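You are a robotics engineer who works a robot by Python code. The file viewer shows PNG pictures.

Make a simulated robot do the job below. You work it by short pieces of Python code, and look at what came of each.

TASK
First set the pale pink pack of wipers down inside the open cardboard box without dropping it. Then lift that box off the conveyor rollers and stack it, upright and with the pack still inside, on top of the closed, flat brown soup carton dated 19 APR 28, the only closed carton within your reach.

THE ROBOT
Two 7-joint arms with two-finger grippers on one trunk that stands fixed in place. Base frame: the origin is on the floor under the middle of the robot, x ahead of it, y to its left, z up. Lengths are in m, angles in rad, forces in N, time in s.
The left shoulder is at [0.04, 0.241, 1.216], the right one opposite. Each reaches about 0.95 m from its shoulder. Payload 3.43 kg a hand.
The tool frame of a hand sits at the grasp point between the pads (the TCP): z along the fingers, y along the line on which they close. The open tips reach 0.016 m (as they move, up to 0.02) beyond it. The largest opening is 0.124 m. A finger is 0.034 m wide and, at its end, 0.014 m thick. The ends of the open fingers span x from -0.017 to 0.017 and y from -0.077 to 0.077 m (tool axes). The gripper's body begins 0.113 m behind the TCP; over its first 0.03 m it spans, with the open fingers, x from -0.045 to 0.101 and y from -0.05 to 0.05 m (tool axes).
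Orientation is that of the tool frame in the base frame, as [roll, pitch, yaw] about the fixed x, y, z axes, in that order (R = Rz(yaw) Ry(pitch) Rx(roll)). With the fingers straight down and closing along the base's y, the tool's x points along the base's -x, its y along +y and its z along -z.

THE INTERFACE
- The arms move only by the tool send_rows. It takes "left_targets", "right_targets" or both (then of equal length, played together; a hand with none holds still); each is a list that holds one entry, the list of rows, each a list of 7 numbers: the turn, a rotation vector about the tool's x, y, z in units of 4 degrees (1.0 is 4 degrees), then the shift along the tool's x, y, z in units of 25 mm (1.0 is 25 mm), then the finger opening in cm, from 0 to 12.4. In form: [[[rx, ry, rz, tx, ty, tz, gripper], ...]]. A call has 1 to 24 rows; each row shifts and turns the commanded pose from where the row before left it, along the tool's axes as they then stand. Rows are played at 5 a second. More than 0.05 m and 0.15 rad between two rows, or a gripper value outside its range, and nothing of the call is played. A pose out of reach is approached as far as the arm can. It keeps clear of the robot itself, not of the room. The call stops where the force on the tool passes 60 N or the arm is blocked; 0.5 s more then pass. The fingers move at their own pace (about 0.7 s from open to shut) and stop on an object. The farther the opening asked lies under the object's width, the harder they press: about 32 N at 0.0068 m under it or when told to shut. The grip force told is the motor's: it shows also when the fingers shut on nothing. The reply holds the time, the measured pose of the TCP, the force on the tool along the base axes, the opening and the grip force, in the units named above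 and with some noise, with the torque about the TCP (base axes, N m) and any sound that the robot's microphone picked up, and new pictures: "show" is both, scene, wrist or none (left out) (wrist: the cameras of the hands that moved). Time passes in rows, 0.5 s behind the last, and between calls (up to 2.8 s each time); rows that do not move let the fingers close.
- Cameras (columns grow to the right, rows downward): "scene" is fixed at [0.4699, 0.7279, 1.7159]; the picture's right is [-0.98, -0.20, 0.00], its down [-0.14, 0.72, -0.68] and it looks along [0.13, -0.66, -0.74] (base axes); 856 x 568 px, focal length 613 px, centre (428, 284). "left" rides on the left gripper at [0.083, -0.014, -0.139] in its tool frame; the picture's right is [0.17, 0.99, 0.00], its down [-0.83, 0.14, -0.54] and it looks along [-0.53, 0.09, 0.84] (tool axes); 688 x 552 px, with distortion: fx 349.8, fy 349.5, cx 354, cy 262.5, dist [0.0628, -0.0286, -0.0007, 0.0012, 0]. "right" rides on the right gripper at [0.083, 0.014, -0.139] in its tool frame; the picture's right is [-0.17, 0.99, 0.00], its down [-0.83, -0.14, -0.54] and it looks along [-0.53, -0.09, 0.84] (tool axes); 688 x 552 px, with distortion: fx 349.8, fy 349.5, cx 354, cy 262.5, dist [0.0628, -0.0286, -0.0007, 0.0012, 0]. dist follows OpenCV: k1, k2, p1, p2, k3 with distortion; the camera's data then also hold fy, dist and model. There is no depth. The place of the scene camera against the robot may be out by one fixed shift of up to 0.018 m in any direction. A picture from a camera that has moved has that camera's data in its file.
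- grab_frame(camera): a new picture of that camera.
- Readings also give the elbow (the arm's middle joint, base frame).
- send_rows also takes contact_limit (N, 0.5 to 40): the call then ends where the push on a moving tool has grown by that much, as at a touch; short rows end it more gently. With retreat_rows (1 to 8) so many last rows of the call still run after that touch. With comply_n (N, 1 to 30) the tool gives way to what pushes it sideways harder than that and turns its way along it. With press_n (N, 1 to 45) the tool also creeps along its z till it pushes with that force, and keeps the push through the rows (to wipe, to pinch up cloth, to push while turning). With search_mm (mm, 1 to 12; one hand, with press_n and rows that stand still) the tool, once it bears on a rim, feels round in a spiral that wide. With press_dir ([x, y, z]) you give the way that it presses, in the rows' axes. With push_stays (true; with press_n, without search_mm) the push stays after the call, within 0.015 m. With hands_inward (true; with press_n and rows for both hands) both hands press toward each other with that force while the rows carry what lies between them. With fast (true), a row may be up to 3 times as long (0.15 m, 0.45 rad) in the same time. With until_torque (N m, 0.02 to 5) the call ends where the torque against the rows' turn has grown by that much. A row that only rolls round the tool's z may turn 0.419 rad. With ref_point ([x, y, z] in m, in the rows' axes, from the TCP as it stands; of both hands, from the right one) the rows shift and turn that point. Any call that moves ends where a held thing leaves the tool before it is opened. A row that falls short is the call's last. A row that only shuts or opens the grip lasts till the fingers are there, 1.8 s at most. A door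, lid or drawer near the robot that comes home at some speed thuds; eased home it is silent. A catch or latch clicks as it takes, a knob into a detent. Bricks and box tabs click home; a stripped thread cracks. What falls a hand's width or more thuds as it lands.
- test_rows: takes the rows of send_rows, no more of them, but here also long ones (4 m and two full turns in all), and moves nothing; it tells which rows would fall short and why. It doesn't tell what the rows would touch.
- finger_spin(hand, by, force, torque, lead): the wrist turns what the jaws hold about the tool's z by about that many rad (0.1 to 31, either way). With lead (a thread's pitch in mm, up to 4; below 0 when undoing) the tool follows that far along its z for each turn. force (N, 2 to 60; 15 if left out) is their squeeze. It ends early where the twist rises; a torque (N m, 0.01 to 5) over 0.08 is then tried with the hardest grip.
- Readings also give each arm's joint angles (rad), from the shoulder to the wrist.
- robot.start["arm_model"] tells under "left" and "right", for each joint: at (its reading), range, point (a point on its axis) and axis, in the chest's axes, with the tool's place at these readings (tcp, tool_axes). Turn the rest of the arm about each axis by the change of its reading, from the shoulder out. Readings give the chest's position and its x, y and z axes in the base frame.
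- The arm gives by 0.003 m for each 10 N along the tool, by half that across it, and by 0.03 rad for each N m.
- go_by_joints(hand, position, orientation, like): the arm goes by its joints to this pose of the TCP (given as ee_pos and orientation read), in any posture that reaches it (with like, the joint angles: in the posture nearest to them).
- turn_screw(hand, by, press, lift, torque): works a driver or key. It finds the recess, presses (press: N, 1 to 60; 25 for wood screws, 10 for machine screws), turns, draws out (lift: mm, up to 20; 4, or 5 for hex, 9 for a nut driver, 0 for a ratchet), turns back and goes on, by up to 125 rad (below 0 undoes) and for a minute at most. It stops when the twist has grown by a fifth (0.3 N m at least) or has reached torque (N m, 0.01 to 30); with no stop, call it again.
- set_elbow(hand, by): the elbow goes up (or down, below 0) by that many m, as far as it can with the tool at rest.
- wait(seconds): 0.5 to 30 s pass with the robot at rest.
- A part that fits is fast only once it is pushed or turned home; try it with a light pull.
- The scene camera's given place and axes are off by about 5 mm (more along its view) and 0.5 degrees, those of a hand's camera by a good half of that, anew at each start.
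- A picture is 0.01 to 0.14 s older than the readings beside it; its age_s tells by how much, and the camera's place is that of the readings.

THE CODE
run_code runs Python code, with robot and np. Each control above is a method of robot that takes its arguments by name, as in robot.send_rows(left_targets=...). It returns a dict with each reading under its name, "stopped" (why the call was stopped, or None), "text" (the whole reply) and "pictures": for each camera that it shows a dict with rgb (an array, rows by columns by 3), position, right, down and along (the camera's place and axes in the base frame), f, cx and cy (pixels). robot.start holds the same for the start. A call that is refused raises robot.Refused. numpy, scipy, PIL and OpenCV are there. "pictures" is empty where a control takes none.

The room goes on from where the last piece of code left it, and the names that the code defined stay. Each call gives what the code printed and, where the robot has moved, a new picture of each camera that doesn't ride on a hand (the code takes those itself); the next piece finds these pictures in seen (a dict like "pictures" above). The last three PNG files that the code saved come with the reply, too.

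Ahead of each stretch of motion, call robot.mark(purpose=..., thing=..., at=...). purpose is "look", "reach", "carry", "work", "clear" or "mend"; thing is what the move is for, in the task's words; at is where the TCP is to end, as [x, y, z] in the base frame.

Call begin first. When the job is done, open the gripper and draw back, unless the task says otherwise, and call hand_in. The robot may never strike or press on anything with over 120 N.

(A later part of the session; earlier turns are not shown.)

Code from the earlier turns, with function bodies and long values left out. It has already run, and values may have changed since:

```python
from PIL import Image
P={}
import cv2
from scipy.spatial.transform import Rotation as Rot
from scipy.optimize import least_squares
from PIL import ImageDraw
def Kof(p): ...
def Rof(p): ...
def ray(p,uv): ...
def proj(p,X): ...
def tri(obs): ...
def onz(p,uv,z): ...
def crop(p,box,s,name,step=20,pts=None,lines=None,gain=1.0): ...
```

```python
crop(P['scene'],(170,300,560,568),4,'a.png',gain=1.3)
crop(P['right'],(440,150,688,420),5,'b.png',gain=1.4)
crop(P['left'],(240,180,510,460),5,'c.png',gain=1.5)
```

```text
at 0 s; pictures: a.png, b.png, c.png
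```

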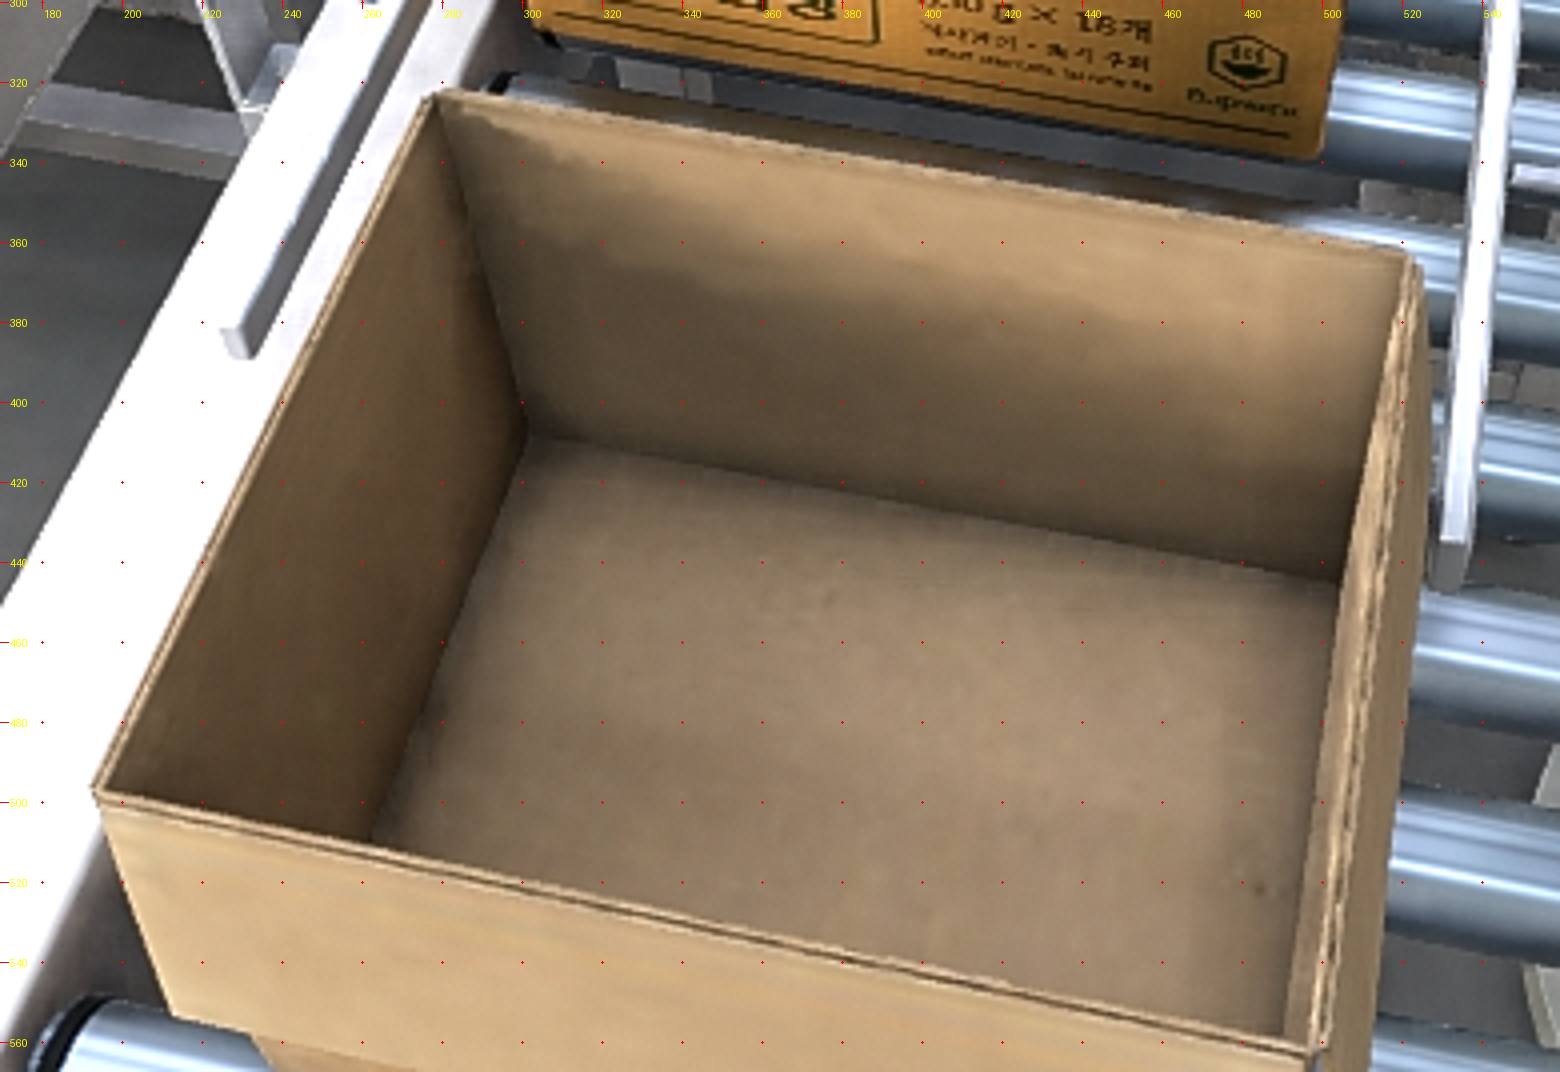

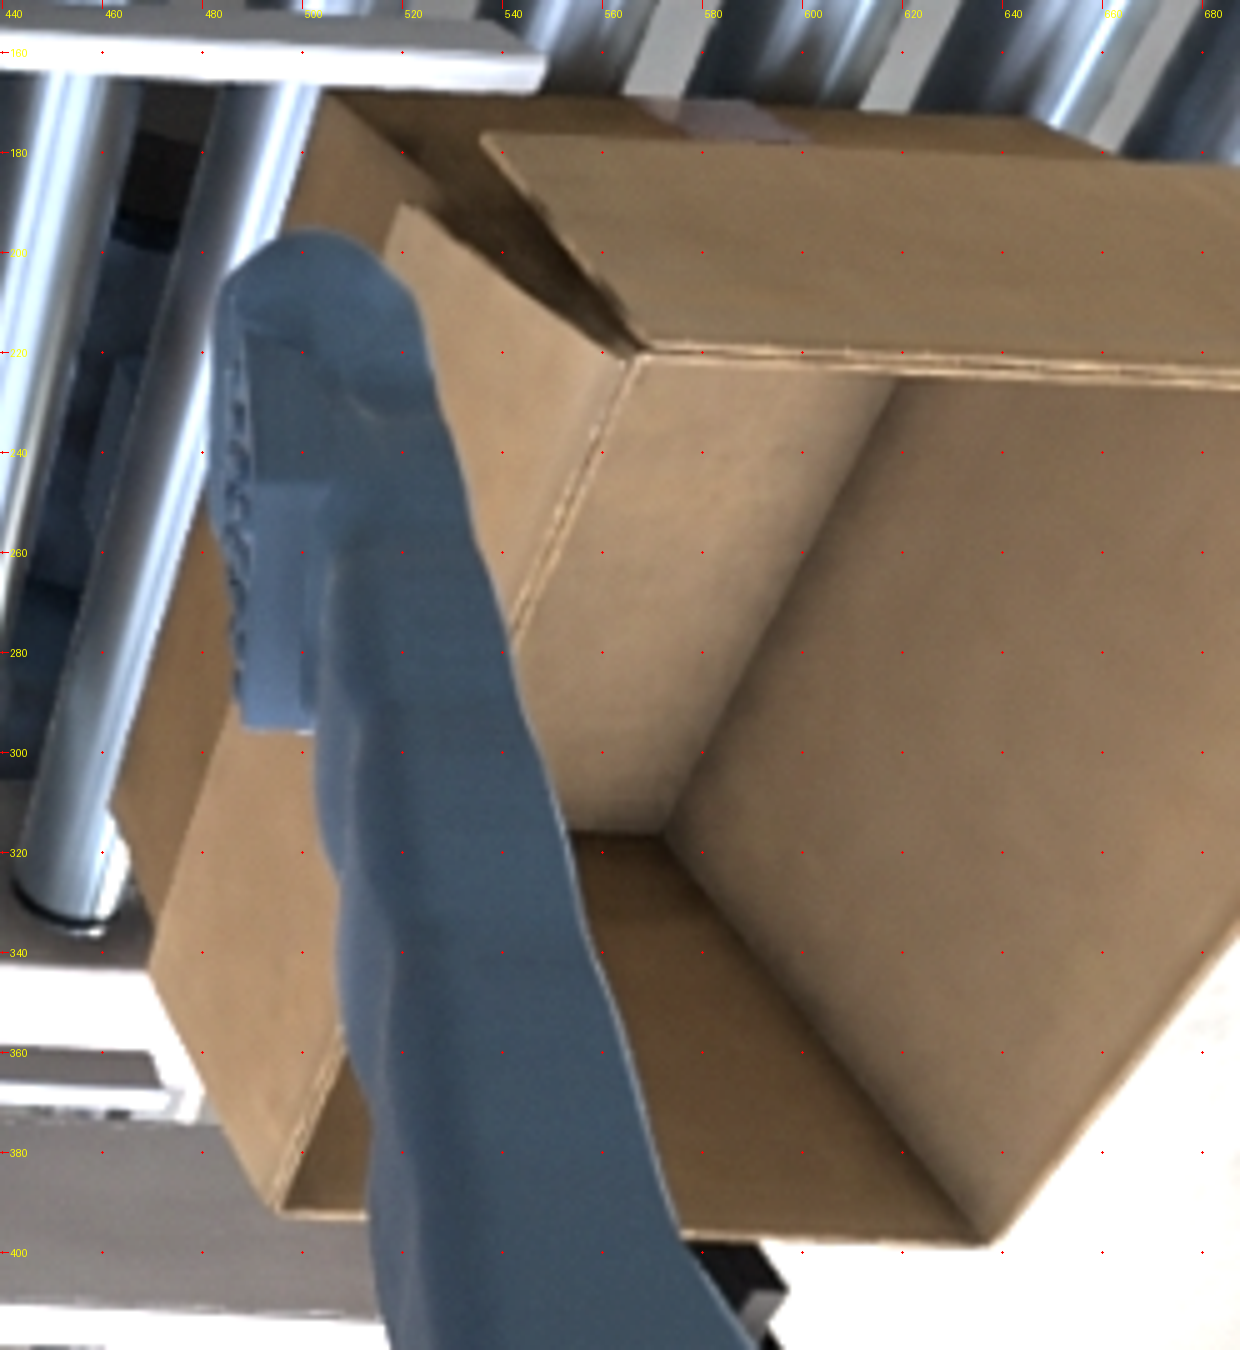

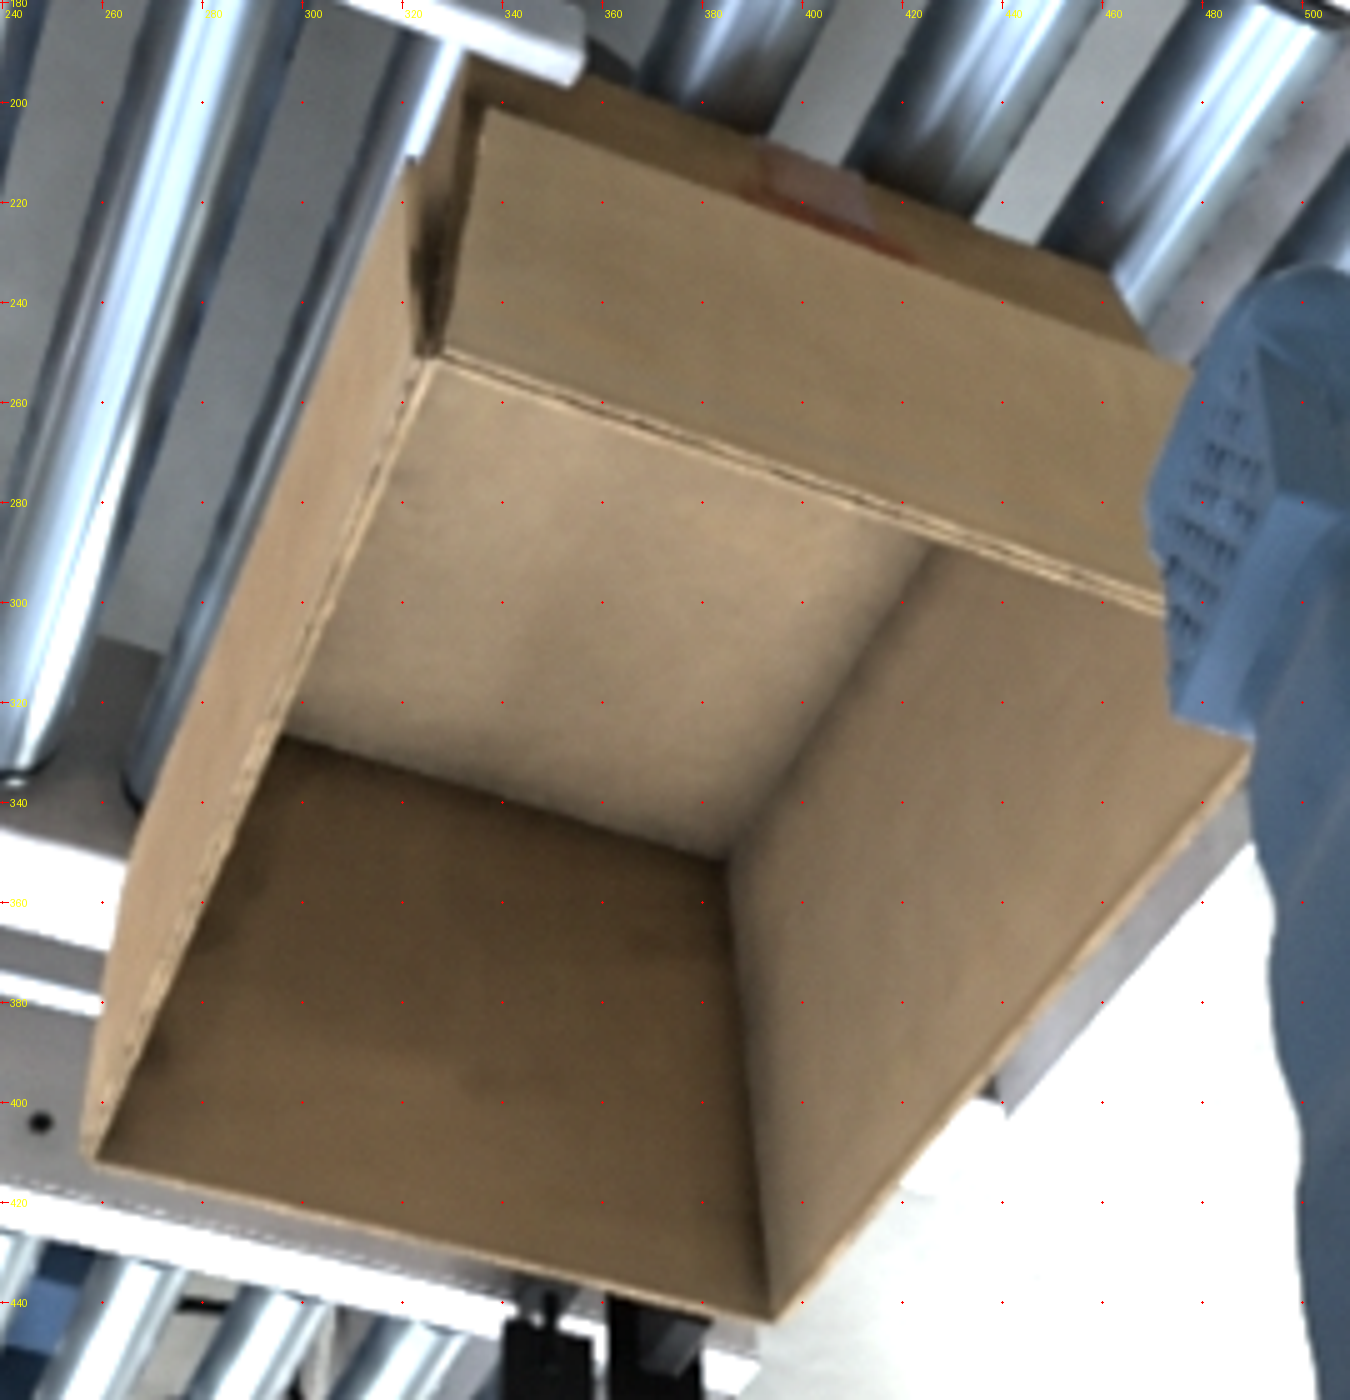

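```python
def cv(x0,y0,s): return lambda a,b:(x0+a/s-.5,y0+b/s-.5)
S1=cv(270,130,5);R1=cv(200,160,6);L1=cv(0,70,5)
S2=cv(170,300,4);R2=cv(440,150,5);L2=cv(240,180,5)
O={
'c_nr':dict(scene=S1(1274,312),right=R1(75,212)),
'c_nl':dict(scene=S1(1189,826),right=R1(1176,285),left=L1(895,575)),
'c_fr':dict(scene=S1(355,186),right=R1(233,1228)),
'c_fl':dict(scene=S1(111,660),right=R1(1036,1262)),
'seam_n':dict(scene=S1(1236,543),right=R1(632,253),left=L1(310,366)),
'seam_f':dict(scene=S1(244,397),right=R1(639,1249),left=L1(329,1364)),
'arr1':dict(scene=S1(1071,618),right=R1(826,444),left=L1(529,624)),
'arr2':dict(scene=S1(985,605),right=R1(819,539),left=L1(524,718)),
'bar1':dict(scene=S1(1089,748),right=R1(1046,407),left=L1(770,656)),
'bar2':dict(scene=S1(912,720),right=R1(1025,594),left=L1(748,832)),
'c_nl_b':dict(scene=S1(1152,1050),right=R1(1128,135),left=L1(1048,453)),
'p_nl':dict(scene=S1(1072,300),right=R1(718,742),left=L1(88,852)),
'p_fl':dict(scene=S1(640,252),right=R1(718,1188),left=L1(140,1314)),
'p_fr':dict(scene=S1(692,114),right=R1(412,1175)),
'p_nr':dict(scene=S1(1110,164),right=R1(366,718)),
'p_nl_b':dict(scene=S1(1054,576),right=R1(760,474),left=L1(452,632)),
'p_fl_b':dict(scene=S1(650,518),left=L1(447,1044)),
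'b_nr':dict(scene=S2(1410,256),right=R2(638,354),left=L2(432,360)),
'b_fr':dict(scene=S2(436,96),right=R2(279,1214),left=L2(93,1160)),
'b_fl':dict(scene=S2(99,795),right=R2(991,1245),left=L2(773,1322)),
'b_fl_in':dict(right=R2(665,835),left=L2(728,862)),
'b_nl_b':dict(right=R2(1030,118),left=L2(1108,268)),
'rail':dict(scene=S2(1457,540),right=R2(540,75),left=L2(577,70)),
}
for k,o in O.items():
    print(k,*tri([(P[c],uv) for c,uv in o.items()]))
# bundle
cams=['scene','left','right'];keys=list(O)
def adj(p,d):
    q=dict(p);R=Rot.from_rotvec(d[3:]).as_matrix()@Rof(p)
    q['position']=p['position']+d[:3];q['right'],q['down'],q['along']=R.T;return q
def res(x):
    Q={c:adj(P[c],x[6*i:6*i+6]) for i,c in enumerate(cams)}
    r=[]
    for j,k in enumerate(keys):
        X=x[18+3*j:21+3*j]
        for c,uv in O[k].items(): r+=list((proj(Q[c],X)[0]-uv)/(1.5 if k[0] in 'pr' else .6))
    r+=list(x[:3]/.01)+list(x[3:6]/.009)
    for i in (1,2): r+=list(x[6*i:6*i+3]/.003)+list(x[6*i+3:6*i+6]/.005)
    zs=np.array([x[20+3*j] for j in range(10)]);r+=list((zs-zs.mean())/.001)
    return np.array(r)
x0=np.concatenate([np.zeros(18)]+[tri([(P[c],uv) for c,uv in O[k].items()])[0] for k in keys])
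s=least_squares(res,x0);print(s.cost,s.x[:18].reshape(3,6))
ADJ={c:s.x[6*i:6*i+6] for i,c in enumerate(cams)}
Q={c:adj(P[c],ADJ[c]) for c in cams}
X={k:s.x[18+3*j:21+3*j] for j,k in enumerate(keys)}
for k in X:print(k,X[k])
zb=np.mean([X[k][2] for k in ['b_nr','b_fr','b_fl']])
X['b_nl']=onz(Q['scene'],S2(1316,1054),zb);print('b_nl',X['b_nl'])
for nm,o in dict(flap_n=dict(right=R2(482,133),left=L2(485,108)),flap_r=dict(right=R2(404,204),left=L2(408,158))).items():
    print(nm,*tri([(Q[c],uv) for c,uv in o.items()]))
```

```text
c_nr [ 0.4694 -0.3181  0.89  ] [array([0., 0.]), array([-0. ,  0.1])]
c_nl [ 0.4731 -0.0174  0.8921] [array([-0.1,  0.2]), array([ 0.1, -1.4]), array([-0.6,  1.5])]
c_fr [ 0.879  -0.3311  0.8852] [array([0.3, 0.6]), array([-0.3,  0.6])]
c_fl [ 0.8838 -0.0265  0.8865] [array([0.2, 0.3]), array([-0.1,  0.3])]
seam_n [ 0.471  -0.1676  0.8929] [array([0. , 0.4]), array([ 0. , -0.8]), array([-0.9,  1.1])]
seam_f [ 0.8799 -0.1782  0.8889] [array([0.4, 1. ]), array([-0.3,  0.2]), array([-0.8,  0.6])]
arr1 [ 0.5282 -0.1135  0.8923] [array([0.2, 0.6]), array([-0.1, -0.6]), array([-1. ,  1.1])]
arr2 [ 0.5615 -0.1151  0.8911] [array([0.3, 0.7]), array([-0.1, -0.4]), array([-1.,  1.])]
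bar1 [ 0.5136 -0.0498  0.8902] [array([-0.2,  0.3]), array([ 0.3, -1.1]), array([-1.1,  1. ])]
bar2 [ 0.5792 -0.0517  0.8889] [array([0.2, 0.7]), array([ 0. , -0.5]), array([-1.1,  1. ])]
c_nl_b [ 0.4766 -0.0186  0.7595] [array([-0.8, -0.3]), array([ 0.5, -1.8]), array([-0.6,  0.8])]
p_nl [ 0.5394 -0.1341  1.0262] [array([0.4, 1.6]), array([-0.2, -0.4]), array([-2.8,  1.8])]
p_fl [ 0.6974 -0.136   1.0229] [array([0.5, 1.2]), array([-0.4,  0.2]), array([-1.,  1.])]
p_fr [ 0.6966 -0.2211  1.0241] [array([0.6, 1.1]), array([-0.7,  1.3])]
p_nr [ 0.5366 -0.2171  1.0281] [array([0.4, 0.5]), array([-0.4,  0.7])]
p_nl_b [ 0.5376 -0.1325  0.8949] [array([0.2, 0.6]), array([-0.1, -0.6]), array([-1. ,  1.2])]
p_fl_b [ 0.6986 -0.1363  0.8921] [array([0.3, 0.9]), array([-1.2,  0.6])]
b_nr [0.439  0.2029 0.995 ] [array([-1. ,  0.2]), array([ 1.8, -2. ]), array([-1.8,  0.7])]
b_fr [0.8053 0.2009 0.9933] [array([-0.3,  0.8]), array([ 0.8, -1. ]), array([-1.8,  1.1])]
b_fl [0.8107 0.4761 0.9897] [array([-0.5,  0.3]), array([ 0.8, -1.1]), array([-1.1,  0.7])]
b_fl_in [0.8188 0.4832 0.7433] [array([-0.4, -1.1]), array([-0. ,  1.2])]
b_nl_b [0.4468 0.4861 0.7392] [array([-0. , -2.5]), array([-0.5,  2.3])]
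rail [0.4033 0.2299 0.8535] [array([-1.6, -0.4]), array([ 1.8, -2.9]), array([-1.2,  1.1])]
11.299358776258789 [[ 0.0046  0.0024 -0.0123 -0.0053 -0.001  -0.0042]
 [ 0.0015 -0.     -0.001   0.0024 -0.0019 -0.0014]
 [-0.0019 -0.0002  0.0021 -0.0012  0.0013  0.0045]]
c_nr [ 0.4702 -0.3196  0.886 ]
c_nl [ 0.4751 -0.0169  0.887 ]
c_fr [ 0.8771 -0.3281  0.8863]
c_fl [ 0.8824 -0.0239  0.8864]
seam_n [ 0.4733 -0.1685  0.887 ]
seam_f [ 0.8804 -0.1771  0.8873]
arr1 [ 0.5306 -0.1137  0.8871]
arr2 [ 0.5636 -0.1148  0.8869]
bar1 [ 0.5154 -0.0489  0.8865]
bar2 [ 0.5807 -0.0504  0.8863]
c_nl_b [ 0.4783 -0.0179  0.7554]
p_nl [ 0.5416 -0.1337  1.0218]
p_fl [ 0.6984 -0.1349  1.021 ]
p_fr [ 0.6978 -0.2201  1.0208]
p_nr [ 0.5387 -0.2179  1.0225]
p_nl_b [ 0.5395 -0.1323  0.8907]
p_fl_b [ 0.6995 -0.1344  0.8908]
b_nr [0.441  0.2056 0.9914]
b_fr [0.8046 0.2031 0.9931]
b_fl [0.8088 0.477  0.9911]
b_fl_in [0.8052 0.4753 0.7579]
b_nl_b [0.4433 0.482  0.7472]
rail [0.405  0.2319 0.8498]
b_nl [0.4428 0.4819 0.9919]
flap_n [0.4185 0.2071 0.8725] [array([0. , 0.1]), array([ 0. , -0.1])]
flap_r [0.4437 0.1902 0.8717] [array([0. , 0.2]), array([ 0. , -0.2])]
at 0 s; pictures: none, as the robot has not moved
```

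```python
AM=robot.start['arm_model'];CH=np.array(robot.start['chest position'])
def fk(h,q):
    m=AM[h];R=np.eye(3);t=np.zeros(3);pts=[]
    for i in range(7):
        p=np.array(m['point'][i]);a=np.array(m['axis'][i]);a=a/np.linalg.norm(a)
        pts.append(R@p+t+CH)
        Ri=Rot.from_rotvec(a*(q[i]-m['at'][i])).as_matrix()
        t=R@(p-Ri@p)+t;R=R@Ri
    return R@np.array(m['tcp'])+t+CH,R@np.array(m['tool_axes']).T,np.array(pts)
def ik(h,p,R,q0):
    rg=np.array(AM[h]['range'])
    def r(q):
        a,b,_=fk(h,q);return np.r_[a-p,.3*Rot.from_matrix(b@R.T).as_rotvec(),.003*(q-q0)]
    s=least_squares(r,np.clip(q0,rg[:,0]+1e-3,rg[:,1]-1e-3),bounds=(rg[:,0],rg[:,1]));return s.x,np.linalg.norm(s.fun[:6])
D0=np.diag([-1.,1,-1])
def ori(tilt,yaw=0): # fingers lean forward by tilt deg
    return Rot.from_euler('z',yaw,degrees=True).as_matrix()@Rot.from_euler('y',-tilt,degrees=True).as_matrix()@D0
def pose(r,h): return np.array(r[h+'_ee_pos']),Rot.from_euler('xyz',r[h+'_orientation']).as_matrix()
def torows(p0,R0,path):
    rows=[]
    for p,R,g in path:
        rv=Rot.from_matrix(R0.T@R).as_rotvec();t=R0.T@(p-p0)
        rows.append([*map(float,np.degrees(rv)/4),*map(float,t/.025),float(g)]);p0,R0=p,R
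    return rows
from scipy.spatial.transform import Slerp
def slerp(A,B,s): return A@Rot.from_rotvec(s*Rot.from_matrix(A.T@B).as_rotvec()).as_matrix()
st=robot.start
for e in np.arange(0.04,1.3,.15):
    q=np.array(AM['left']['at']);q[3]=e;pp=fk('left',q)[2];print(round(e,2),np.linalg.norm(pp[5]-pp[1]).round(3),end='; ')
print();print(ori(20)[:,2])
for h,tgt,tl in [('left',[.619,-.177,.985],t) for t in (8,12,16,20)]+[('right',[.624,.203,.962],t) for t in (15,20,25)]+[('right',[.6,.32,.86],20)]:
    p0,R0=pose(st,h);q=np.array(st[h+'_joint angles'])
    for s_ in np.linspace(0,1,21)[1:]:
        q,e=ik(h,p0+(np.array(tgt)-p0)*s_,slerp(R0,ori(tl,-1),s_),q)
    pp=fk(h,q)[2]
    print(h,tl,q,round(e,4),'elbow',pp[3],'wrist',pp[5])
    t=robot.test_rows(**{h+'_targets':[torows(p0,R0,[(np.array(tgt)+[0,0,.12],ori(tl,-1),12.4),(np.array(tgt),ori(tl,-1),12.4)])]})
    print('   ',t['text'])
```

```text
0.04 0.7; 0.19 0.702; 0.34 0.7; 0.49 0.693; 0.64 0.683; 0.79 0.669; 0.94 0.652; 1.09 0.63; 1.24 0.606; 
[ 0.342   0.     -0.9397]
left 8 [ 1.5637 -0.3695 -1.4882  0.601  -2.3477  1.8568 -2.7799] 0.0001 elbow [0.3709 0.0801 1.2158] wrist [ 0.5849 -0.1763  1.2276]
    left hand would fall short: row 1 (row 1: joint 2 at its end (1 is at the shoulder); short by 0.007 m and 0.0 rad; another posture of the arm reaches the last pose)
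left 12 [ 1.5518 -0.3109 -1.4897  0.7565 -2.404   1.8293 -2.6692] 0.0 elbow [0.3797 0.0997 1.2116] wrist [ 0.568  -0.176   1.2246]
    every row is in reach
left 16 [ 1.5418 -0.2695 -1.4964  0.8762 -2.4623  1.8062 -2.5775] 0.0 elbow [0.3853 0.1139 1.2079] wrist [ 0.5515 -0.1757  1.2205]
    every row is in reach
left 20 [ 1.5336 -0.2379 -1.508   0.9757 -2.5222  1.787  -2.4961] 0.0 elbow [0.389  0.1248 1.2045] wrist [ 0.5352 -0.1754  1.2152]
    every row is in reach
right 15 [ 1.5723 -0.4014 -1.6567  0.6447 -2.2359  1.6666 -2.5567] 0.0016 elbow [ 0.3654 -0.0693  1.2133] wrist [0.5594 0.2024 1.1986]
    right hand would fall short: row 1, 2 (row 1: joint 2 at its end (1 is at the shoulder); short by 0.01 m and 0.0 rad; another posture of the arm reaches the last pose)
right 20 [ 1.6714 -0.3758 -1.876   0.7842 -2.027   1.5021 -2.3633] 0.0 elbow [ 0.3695 -0.0789  1.2393] wrist [0.5402 0.2045 1.1922]
    every row is in reach
right 25 [ 1.6849 -0.344  -1.8897  0.9066 -2.1156  1.4622 -2.2264] 0.0 elbow [ 0.3742 -0.0896  1.2439] wrist [0.5204 0.2048 1.184 ]
    every row is in reach
right 20 [ 1.2952 -0.4014 -1.5704  0.8453 -2.6118  1.4783 -2.2451] 0.0716 elbow [ 0.3531 -0.0692  1.1271] wrist [0.4836 0.2363 1.0902]
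    right hand would fall short: row 1, 2 (row 1: joint 2 at its end (1 is at the shoulder); short by 0.108 m and 0.07 rad; no clear posture reaches the last pose from here)
at 0 s; pictures: scene
```

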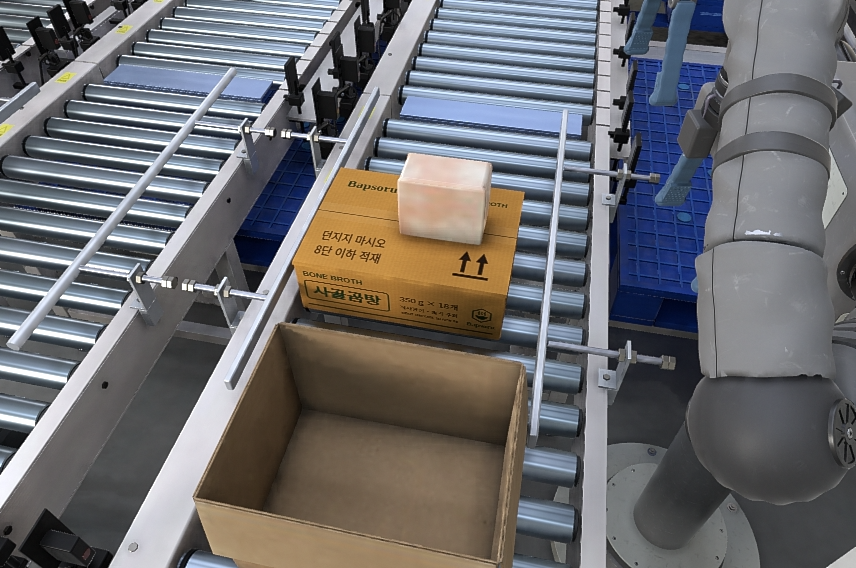

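```python
from math import comb
def bez(C,n=300):
    C=np.array(C,float);k=len(C)-1;t=np.linspace(0,1,n)[:,None]
    return sum(comb(k,i)*t**i*(1-t)**(k-i)*C[i] for i in range(k+1))
def prof(n,a=.3,b=.3):
    t=(np.arange(n)+.5)/n;v=np.sin(np.pi/2*np.minimum(1,t/a))*np.sin(np.pi/2*np.minimum(1,(1-t)/b));return np.cumsum(v)/v.sum()
def along(c,s):
    L=np.r_[0,np.cumsum(np.linalg.norm(np.diff(c,axis=0),axis=1))]
    return np.array([np.interp(s*L[-1],L,c[:,i]) for i in range(3)]).T
def sm(x): x=np.clip(x,0,1);return x*x*(3-2*x)
def spheres(h,q,g=.124):
    p,R,pp=fk(h,q);S=[]
    for a,b in [(1,2),(2,3),(3,4),(4,5),(5,6)]:
        for c in np.linspace(pp[a],pp[b],8):S.append([*c,.052])
    for v,r in [((0,0,-.14),.06),((.08,0,-.15),.04)]+[((0,sg*(g/2+.008),z),.02) for sg in(1,-1) for z in(0,-.03,-.06,-.09,-.11)]:
        S.append([*(p+R@np.array(v)),r])
    return np.array(S)
def gap(A,B): return (np.linalg.norm(A[:,None,:3]-B[None,:,:3],axis=2)-A[:,None,3]-B[None,:,3]).min()
RG=ori(13,-0.8);G=np.array([.619,-.1765,.987])
p0,R0=pose(st,'left')
pre=G+np.array([-.014,0,.085])
s_=prof(19)
pts=along(bez([p0,[.56,.2,1.2],[.60,0,1.15],[.594,-.1765,1.15],pre]),s_)
path=[(p,slerp(R0,RG,sm(s/.75)),12.4) for p,s in zip(pts,s_)]
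q=np.array(st['left_joint angles']);SR=spheres('right',st['right_joint angles'])
for p,R,g in path+[(G,RG,0),(G+[-.01,.06,.1],RG,0),(G+[0,.2,.15],RG,0)]:
    q,e=ik('left',p,R,q);print(p,round(e,4),round(gap(spheres('left',q),SR),3),fk('left',q)[2][3],q[1].round(2))
rows=torows(p0,R0,path);print(np.abs(np.array(rows)).max(0))
print(robot.test_rows(left_targets=[torows(p0,R0,path+[(G,RG,12.4)])]))
```

```text
[0.2903 0.186  1.2466] 0.0 0.103 [0.2894 0.4832 1.3371] 0.79
[0.3061 0.1864 1.2437] 0.0 0.104 [0.2886 0.4842 1.3366] 0.8
[0.3311 0.1859 1.239 ] 0.0 0.106 [0.2896 0.4834 1.3361] 0.8
[0.3631 0.1828 1.2326] 0.0 0.113 [0.2944 0.4787 1.3356] 0.78
[0.3993 0.1754 1.2245] 0.0 0.122 [0.3039 0.4687 1.3345] 0.75
[0.4359 0.1624 1.2154] 0.0 0.119 [0.3171 0.4533 1.3328] 0.7
[0.4699 0.1438 1.2058] 0.0 0.112 [0.3324 0.4333 1.3302] 0.63
[0.5001 0.1196 1.196 ] 0.0 0.104 [0.3481 0.4091 1.3269] 0.56
[0.5257 0.0905 1.1863] 0.0 0.097 [0.363  0.3814 1.3232] 0.47
[0.5466 0.0578 1.1769] 0.0 0.092 [0.3759 0.3507 1.3192] 0.39
[0.5631 0.0226 1.1677] 0.0 0.089 [0.3861 0.3176 1.3152] 0.29
[ 0.5757 -0.0142  1.1586] 0.0 0.093 [0.3932 0.2822 1.3111] 0.19
[ 0.5851 -0.0519  1.1492] 0.0 0.1 [0.3967 0.2444 1.3066] 0.09
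[ 0.5919 -0.0897  1.1386] 0.0 0.099 [0.3961 0.2045 1.3014] -0.02
[ 0.5965 -0.1251  1.126 ] 0.0 0.093 [0.3916 0.1661 1.2945] -0.12
[ 0.5997 -0.1538  1.1106] 0.0 0.086 [0.3849 0.1336 1.2856] -0.21
[ 0.6022 -0.1711  1.0924] 0.0 0.071 [0.3801 0.1136 1.2746] -0.27
[ 0.6042 -0.1762  1.0774] 0.0 0.068 [0.3795 0.1081 1.2654] -0.29
[ 0.605  -0.1765  1.072 ] 0.0 0.069 [0.3799 0.1079 1.2621] -0.29
[ 0.619  -0.1765  0.987 ] 0.0 0.09 [0.3814 0.1038 1.2103] -0.3
[ 0.609  -0.1165  1.087 ] 0.0 0.115 [0.3979 0.1745 1.2701] -0.1
[0.619  0.0235 1.137 ] 0.0 0.143 [0.394  0.3011 1.2969] 0.25
[ 0.044   0.4367  0.4334  1.3568  1.5109  0.7337 12.4   ]
{'stopped': None, 'text': 'every row is in reach', 'every row is in reach': '', 'pictures': {}}
at 0 s; pictures: scene
```

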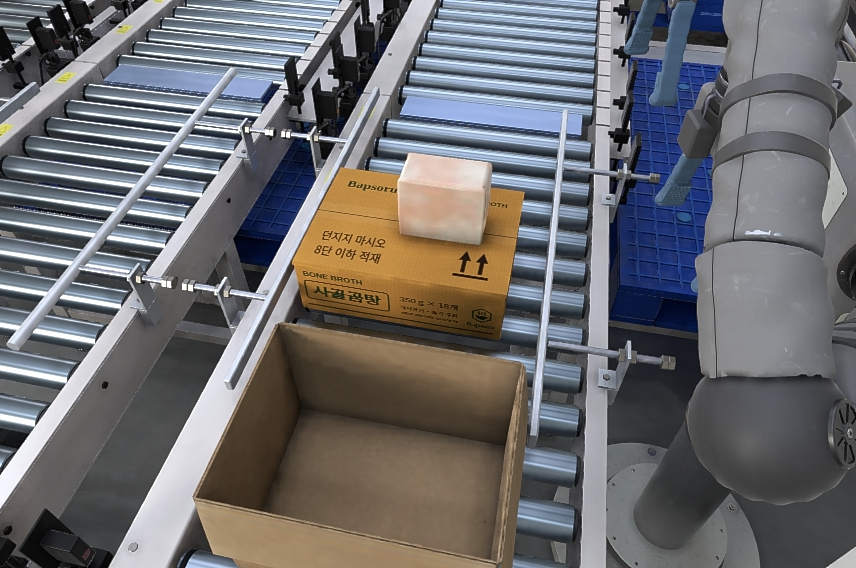

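```python
robot.mark(purpose='reach',thing='pale pink pack of wipers',at=G.tolist())
r=robot.send_rows(left_targets=[rows],show='wrist')
print(r['text'])
pl=r['pictures']['left'];PL1=pl
top=[X[k] for k in ['p_nl','p_fl','p_fr','p_nr']];ct=[X[k] for k in ['c_nl','c_fl','c_fr','c_nr']]
loop=lambda t:[(t[i],t[(i+1)%len(t)]) for i in range(len(t))]
crop(pl,(0,0,688,552),2,'a.png',step=50,lines=loop(top)+loop(ct),pts=[X[k] for k in ['arr1','arr2','bar1','bar2','seam_n']])
```

```text
time: 4.2
left_ee_pos: [0.6068, -0.1778, 1.071]
left_orientation: [-3.14, 0.229, 3.131]
left_contact_force: [-0.5, -0.1, -0.5]
left_torque: [0.0, -0.05, 0.01]
left_finger_gap: 0.124
left_grasp_force: 0.0
left_joint angles: [1.731, -0.29, -1.527, 0.815, -2.272, 1.908, -2.663]
left_elbow: [0.3793, 0.1065, 1.2724]
right_ee_pos: [0.3264, -0.0947, 1.2949]
right_orientation: [3.139, -0.001, -2.93]
right_contact_force: [-0.6, -0.5, -0.2]
right_torque: [-0.01, 0.0, 0.0]
right_finger_gap: 0.124
right_grasp_force: 0.0
right_joint angles: [2.389, 0.564, -1.536, 1.902, -1.524, 2.196, -2.691]
right_elbow: [0.2621, -0.4117, 1.4536]
left joints allow a turn about the tool's z of: [0.349, -5.76]
chest position: [0.0005, 0.0002, 1.2155]
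chest axes: [[1.0, 0.0, 0.0], [0.0, 1.0, 0.0], [0.0, 0.0, 1.0]]
at 4 s; pictures: scene, a.png
```

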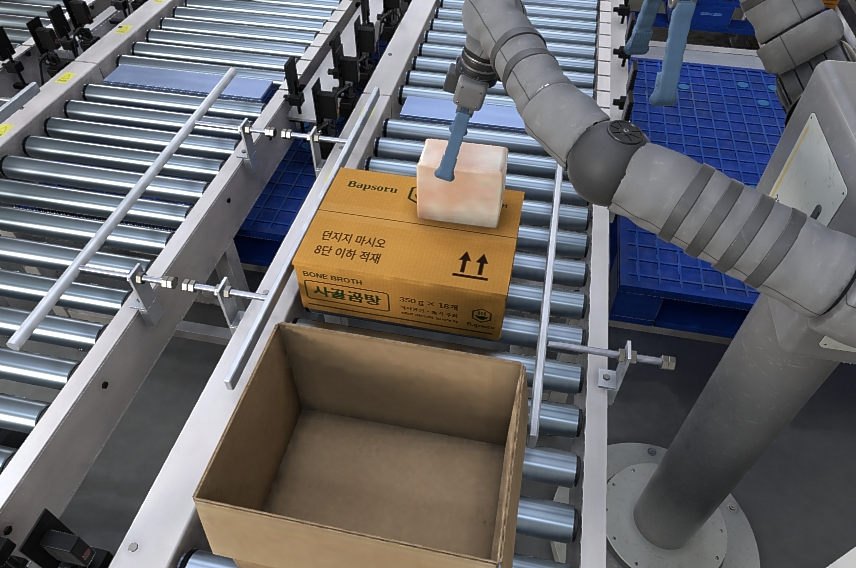

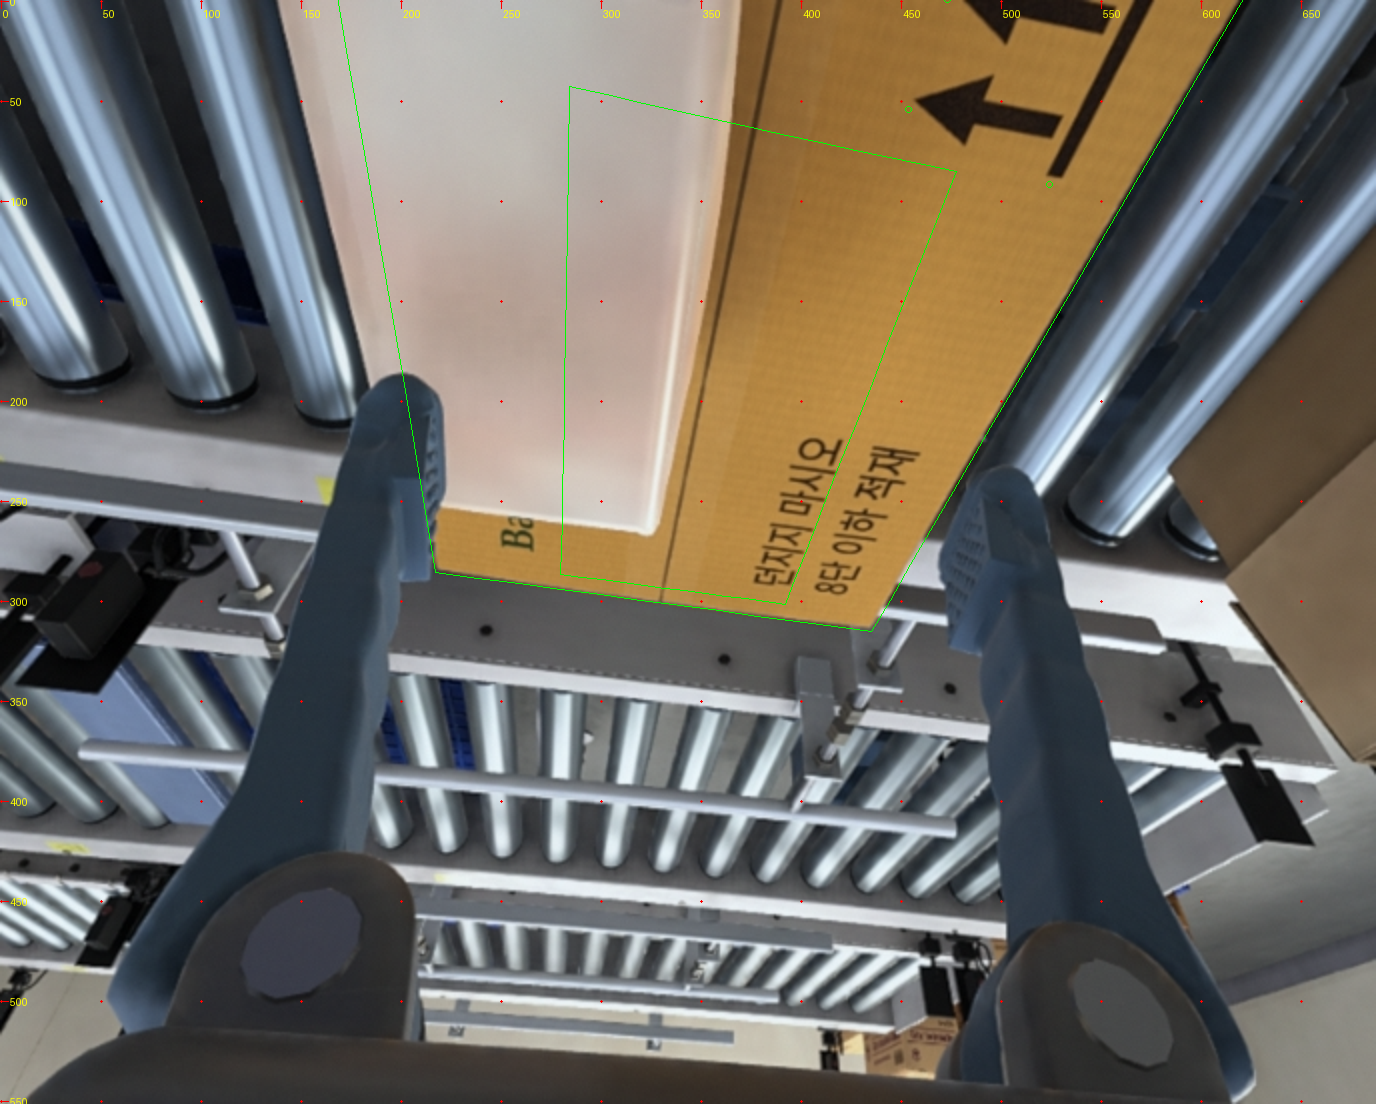

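```python
P2={c:robot.grab_frame(camera=c)['pictures'][c] for c in cams}
crop(P2['scene'],(390,110,540,250),9,'a.png',step=10)
crop(P2['right'],(180,160,420,390),5,'b.png')
crop(P2['left'],(100,0,450,320),4,'c.png')
```

```text
at 4 s; pictures: a.png, b.png, c.png
```

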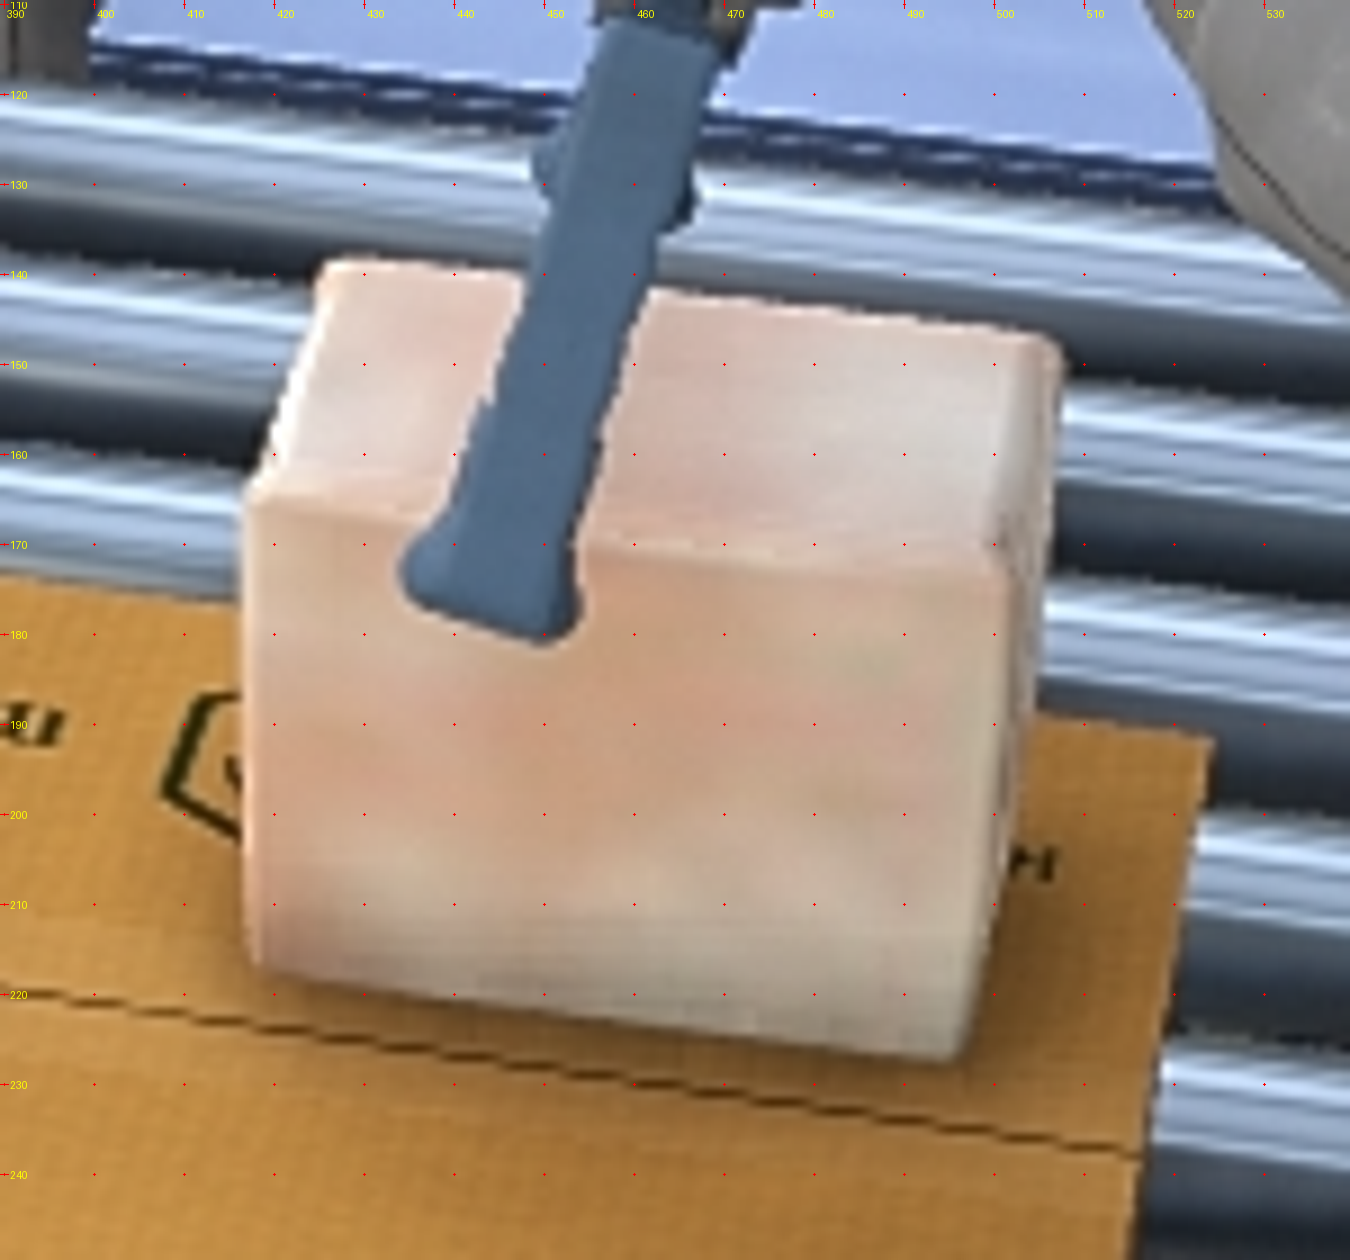

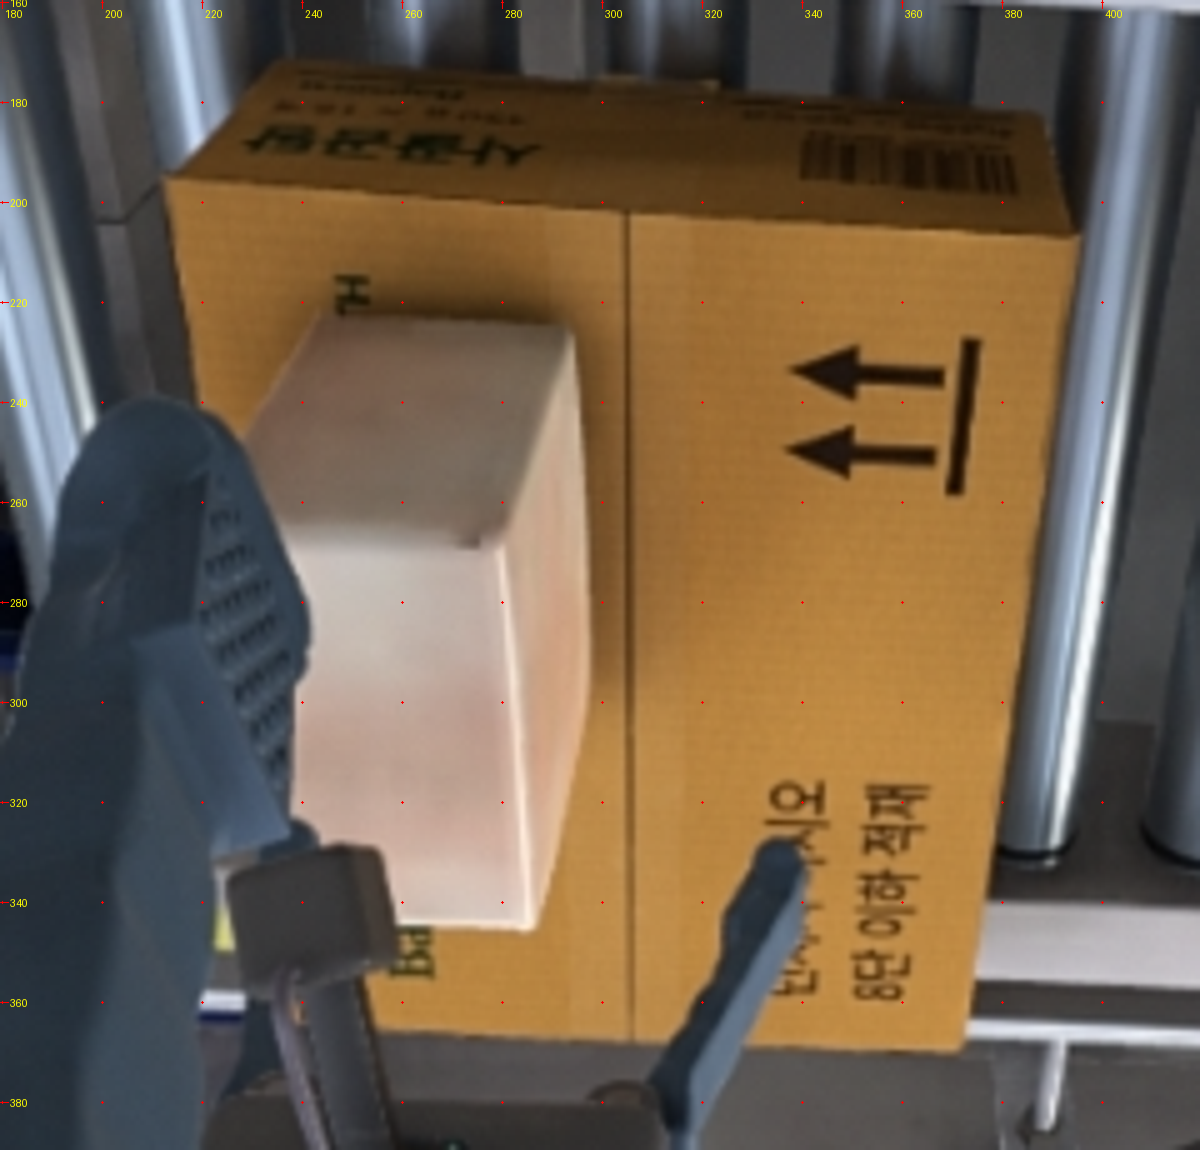

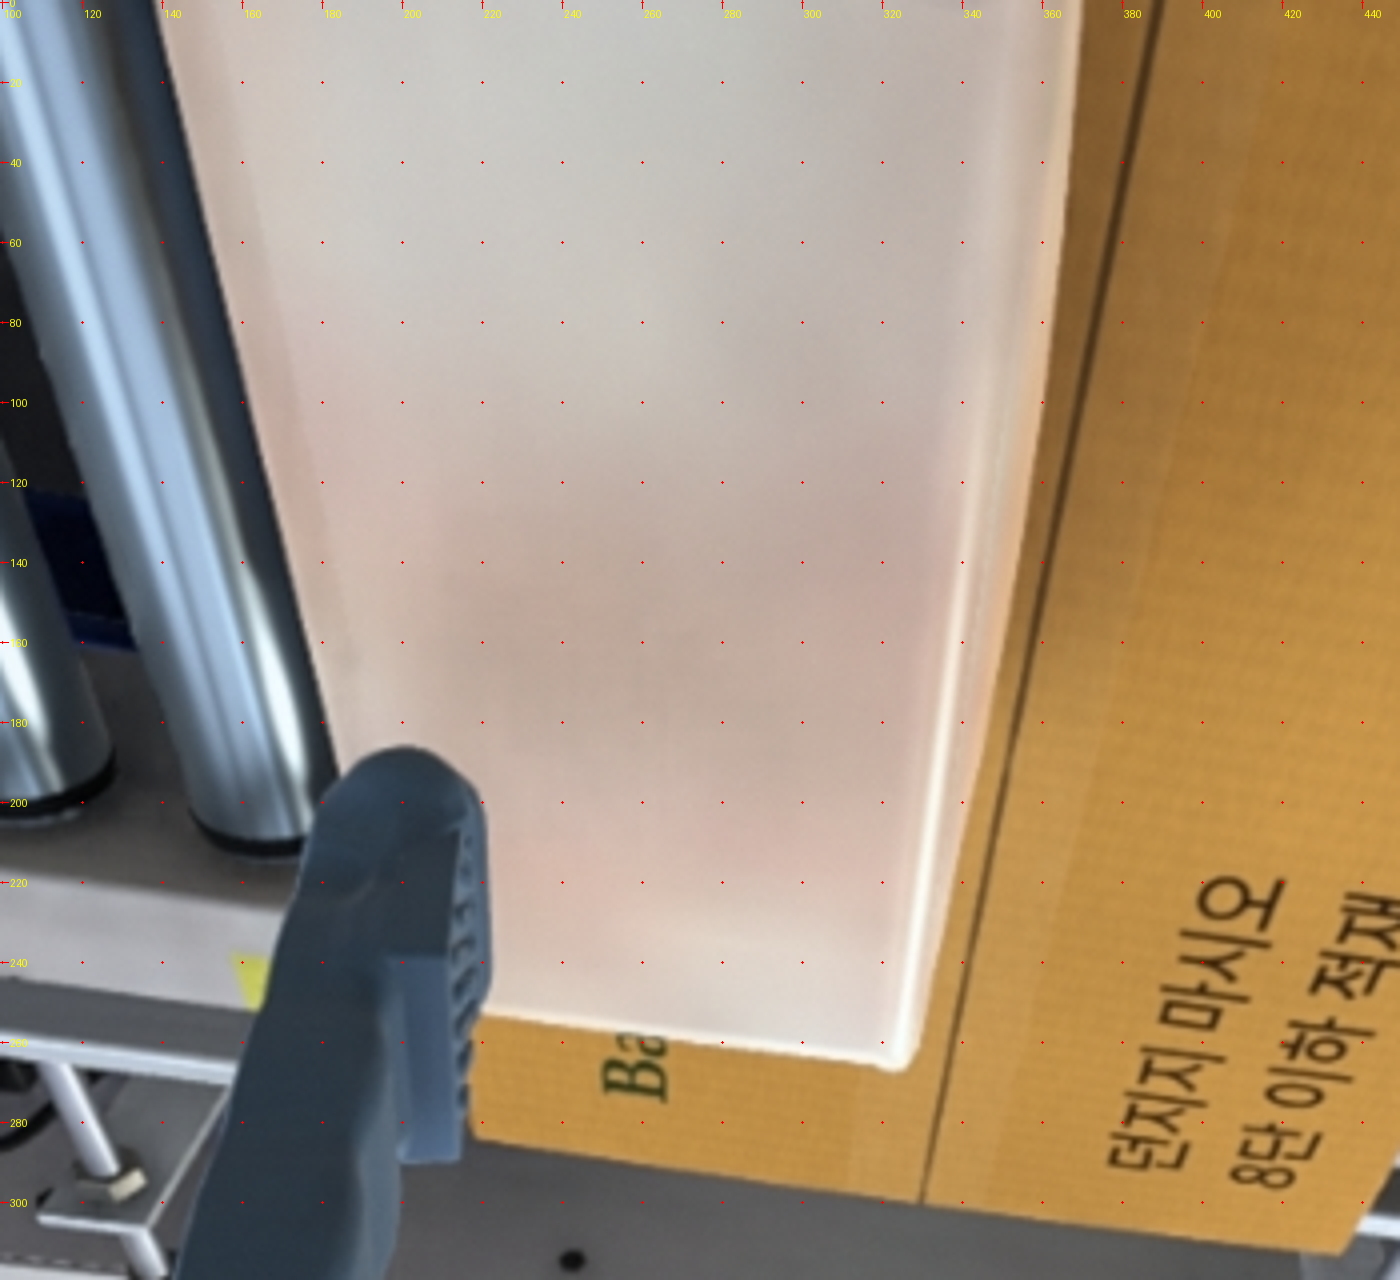

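```python
def fix(c,p):
    if c=='scene': return adj(p,ADJ[c])
    T=Rof(p)@Rof(P[c]).T
    return adj(p,np.r_[T@ADJ[c][:3],T@ADJ[c][3:]])
Q2={c:fix(c,P2[c]) for c in cams}
S3=cv(390,110,9);R3=cv(180,160,5);L3=cv(100,0,4)
for k,o in dict(nl=dict(scene=S3(1008,572),right=R3(502,540)),fl=dict(scene=S3(245,495),right=R3(534,932),left=L3(912,1072)),nlb=dict(scene=S3(962,1064),right=R3(574,328))).items():
    print(k,*tri([(Q2[c],uv) for c,uv in o.items()]))
for a in [(324,256),(1064,340)]:print('scene',onz(Q2['scene'],S3(*a),1.0215))
for a in [(158,0),(338,770),(1082,0),(1040,400),(918,1050),(490,1012),(880,1066)]:print('left',onz(Q2['left'],L3(*a),1.019))
print(proj(Q2['left'],[X['arr2'],X['bar2'],X['c_fl']]))
p0,R0=pose(r,'left')
for tl in (13,15):
  for yw in (-1,):
    G2=np.array([.589,-.226,.987]);Rg=ori(tl,yw)
    q=np.array(r['left_joint angles'])
    pp=[(G2+[-.004,0,.068],Rg,12.4),(G2,Rg,12.4),(G2+[0,.005,.05],Rg,12.4)]
    for p,R,g in pp:
        q,e=ik('left',p,R,q);print(q,round(e,4),round(gap(spheres('left',q),SR),3))
    print(tl,robot.test_rows(left_targets=[torows(p0,R0,pp)])['text'])
```

```text
nl [ 0.5168 -0.1887  1.0225] [array([-0.1, -0.1]), array([ 0.1, -0.2])]
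fl [ 0.6743 -0.188   1.0197] [array([0.1, 0.1]), array([ 0.3, -0.2]), array([-0.9,  0.7])]
nlb [ 0.5154 -0.1871  0.8912] [array([-0.2, -0.2]), array([ 0.1, -0.2])]
scene [ 0.6747 -0.2737  1.0215]
scene [ 0.514  -0.273   1.0215]
left [ 0.5365 -0.2746  1.019 ]
left [ 0.6266 -0.2753  1.019 ]
left [ 0.5219 -0.1857  1.019 ]
left [ 0.5585 -0.1837  1.019 ]
left [ 0.6685 -0.187   1.019 ]
left [ 0.673  -0.2595  1.019 ]
left [ 0.6737 -0.1931  1.019 ]
[[454.7319  50.5949]
 [525.7868  88.5534]
 [435.9691 314.0519]]
[ 1.7268 -0.4014 -1.5659  0.7379 -2.2264  1.855  -2.607 ] 0.0048 0.03
[ 1.5925 -0.4014 -1.5738  0.7431 -2.3059  1.775  -2.5568] 0.004 0.053
[ 1.6901 -0.4014 -1.5663  0.7267 -2.2512  1.8398 -2.6097] 0.002 0.035
13 left hand would fall short: row 1, 2 (row 1: joint 2 at its end (1 is at the shoulder); short by 0.005 m and 0.0 rad; another posture of the arm reaches the last pose)
[ 1.7227 -0.4014 -1.5606  0.7597 -2.2632  1.8495 -2.5818] 0.0015 0.029
[ 1.5925 -0.4014 -1.5807  0.7646 -2.3295  1.7642 -2.5267] 0.0008 0.052
[ 1.6827 -0.3927 -1.5557  0.7653 -2.2964  1.8359 -2.5772] 0.0 0.038
15 every row is in reach
at 4 s; pictures: scene
```

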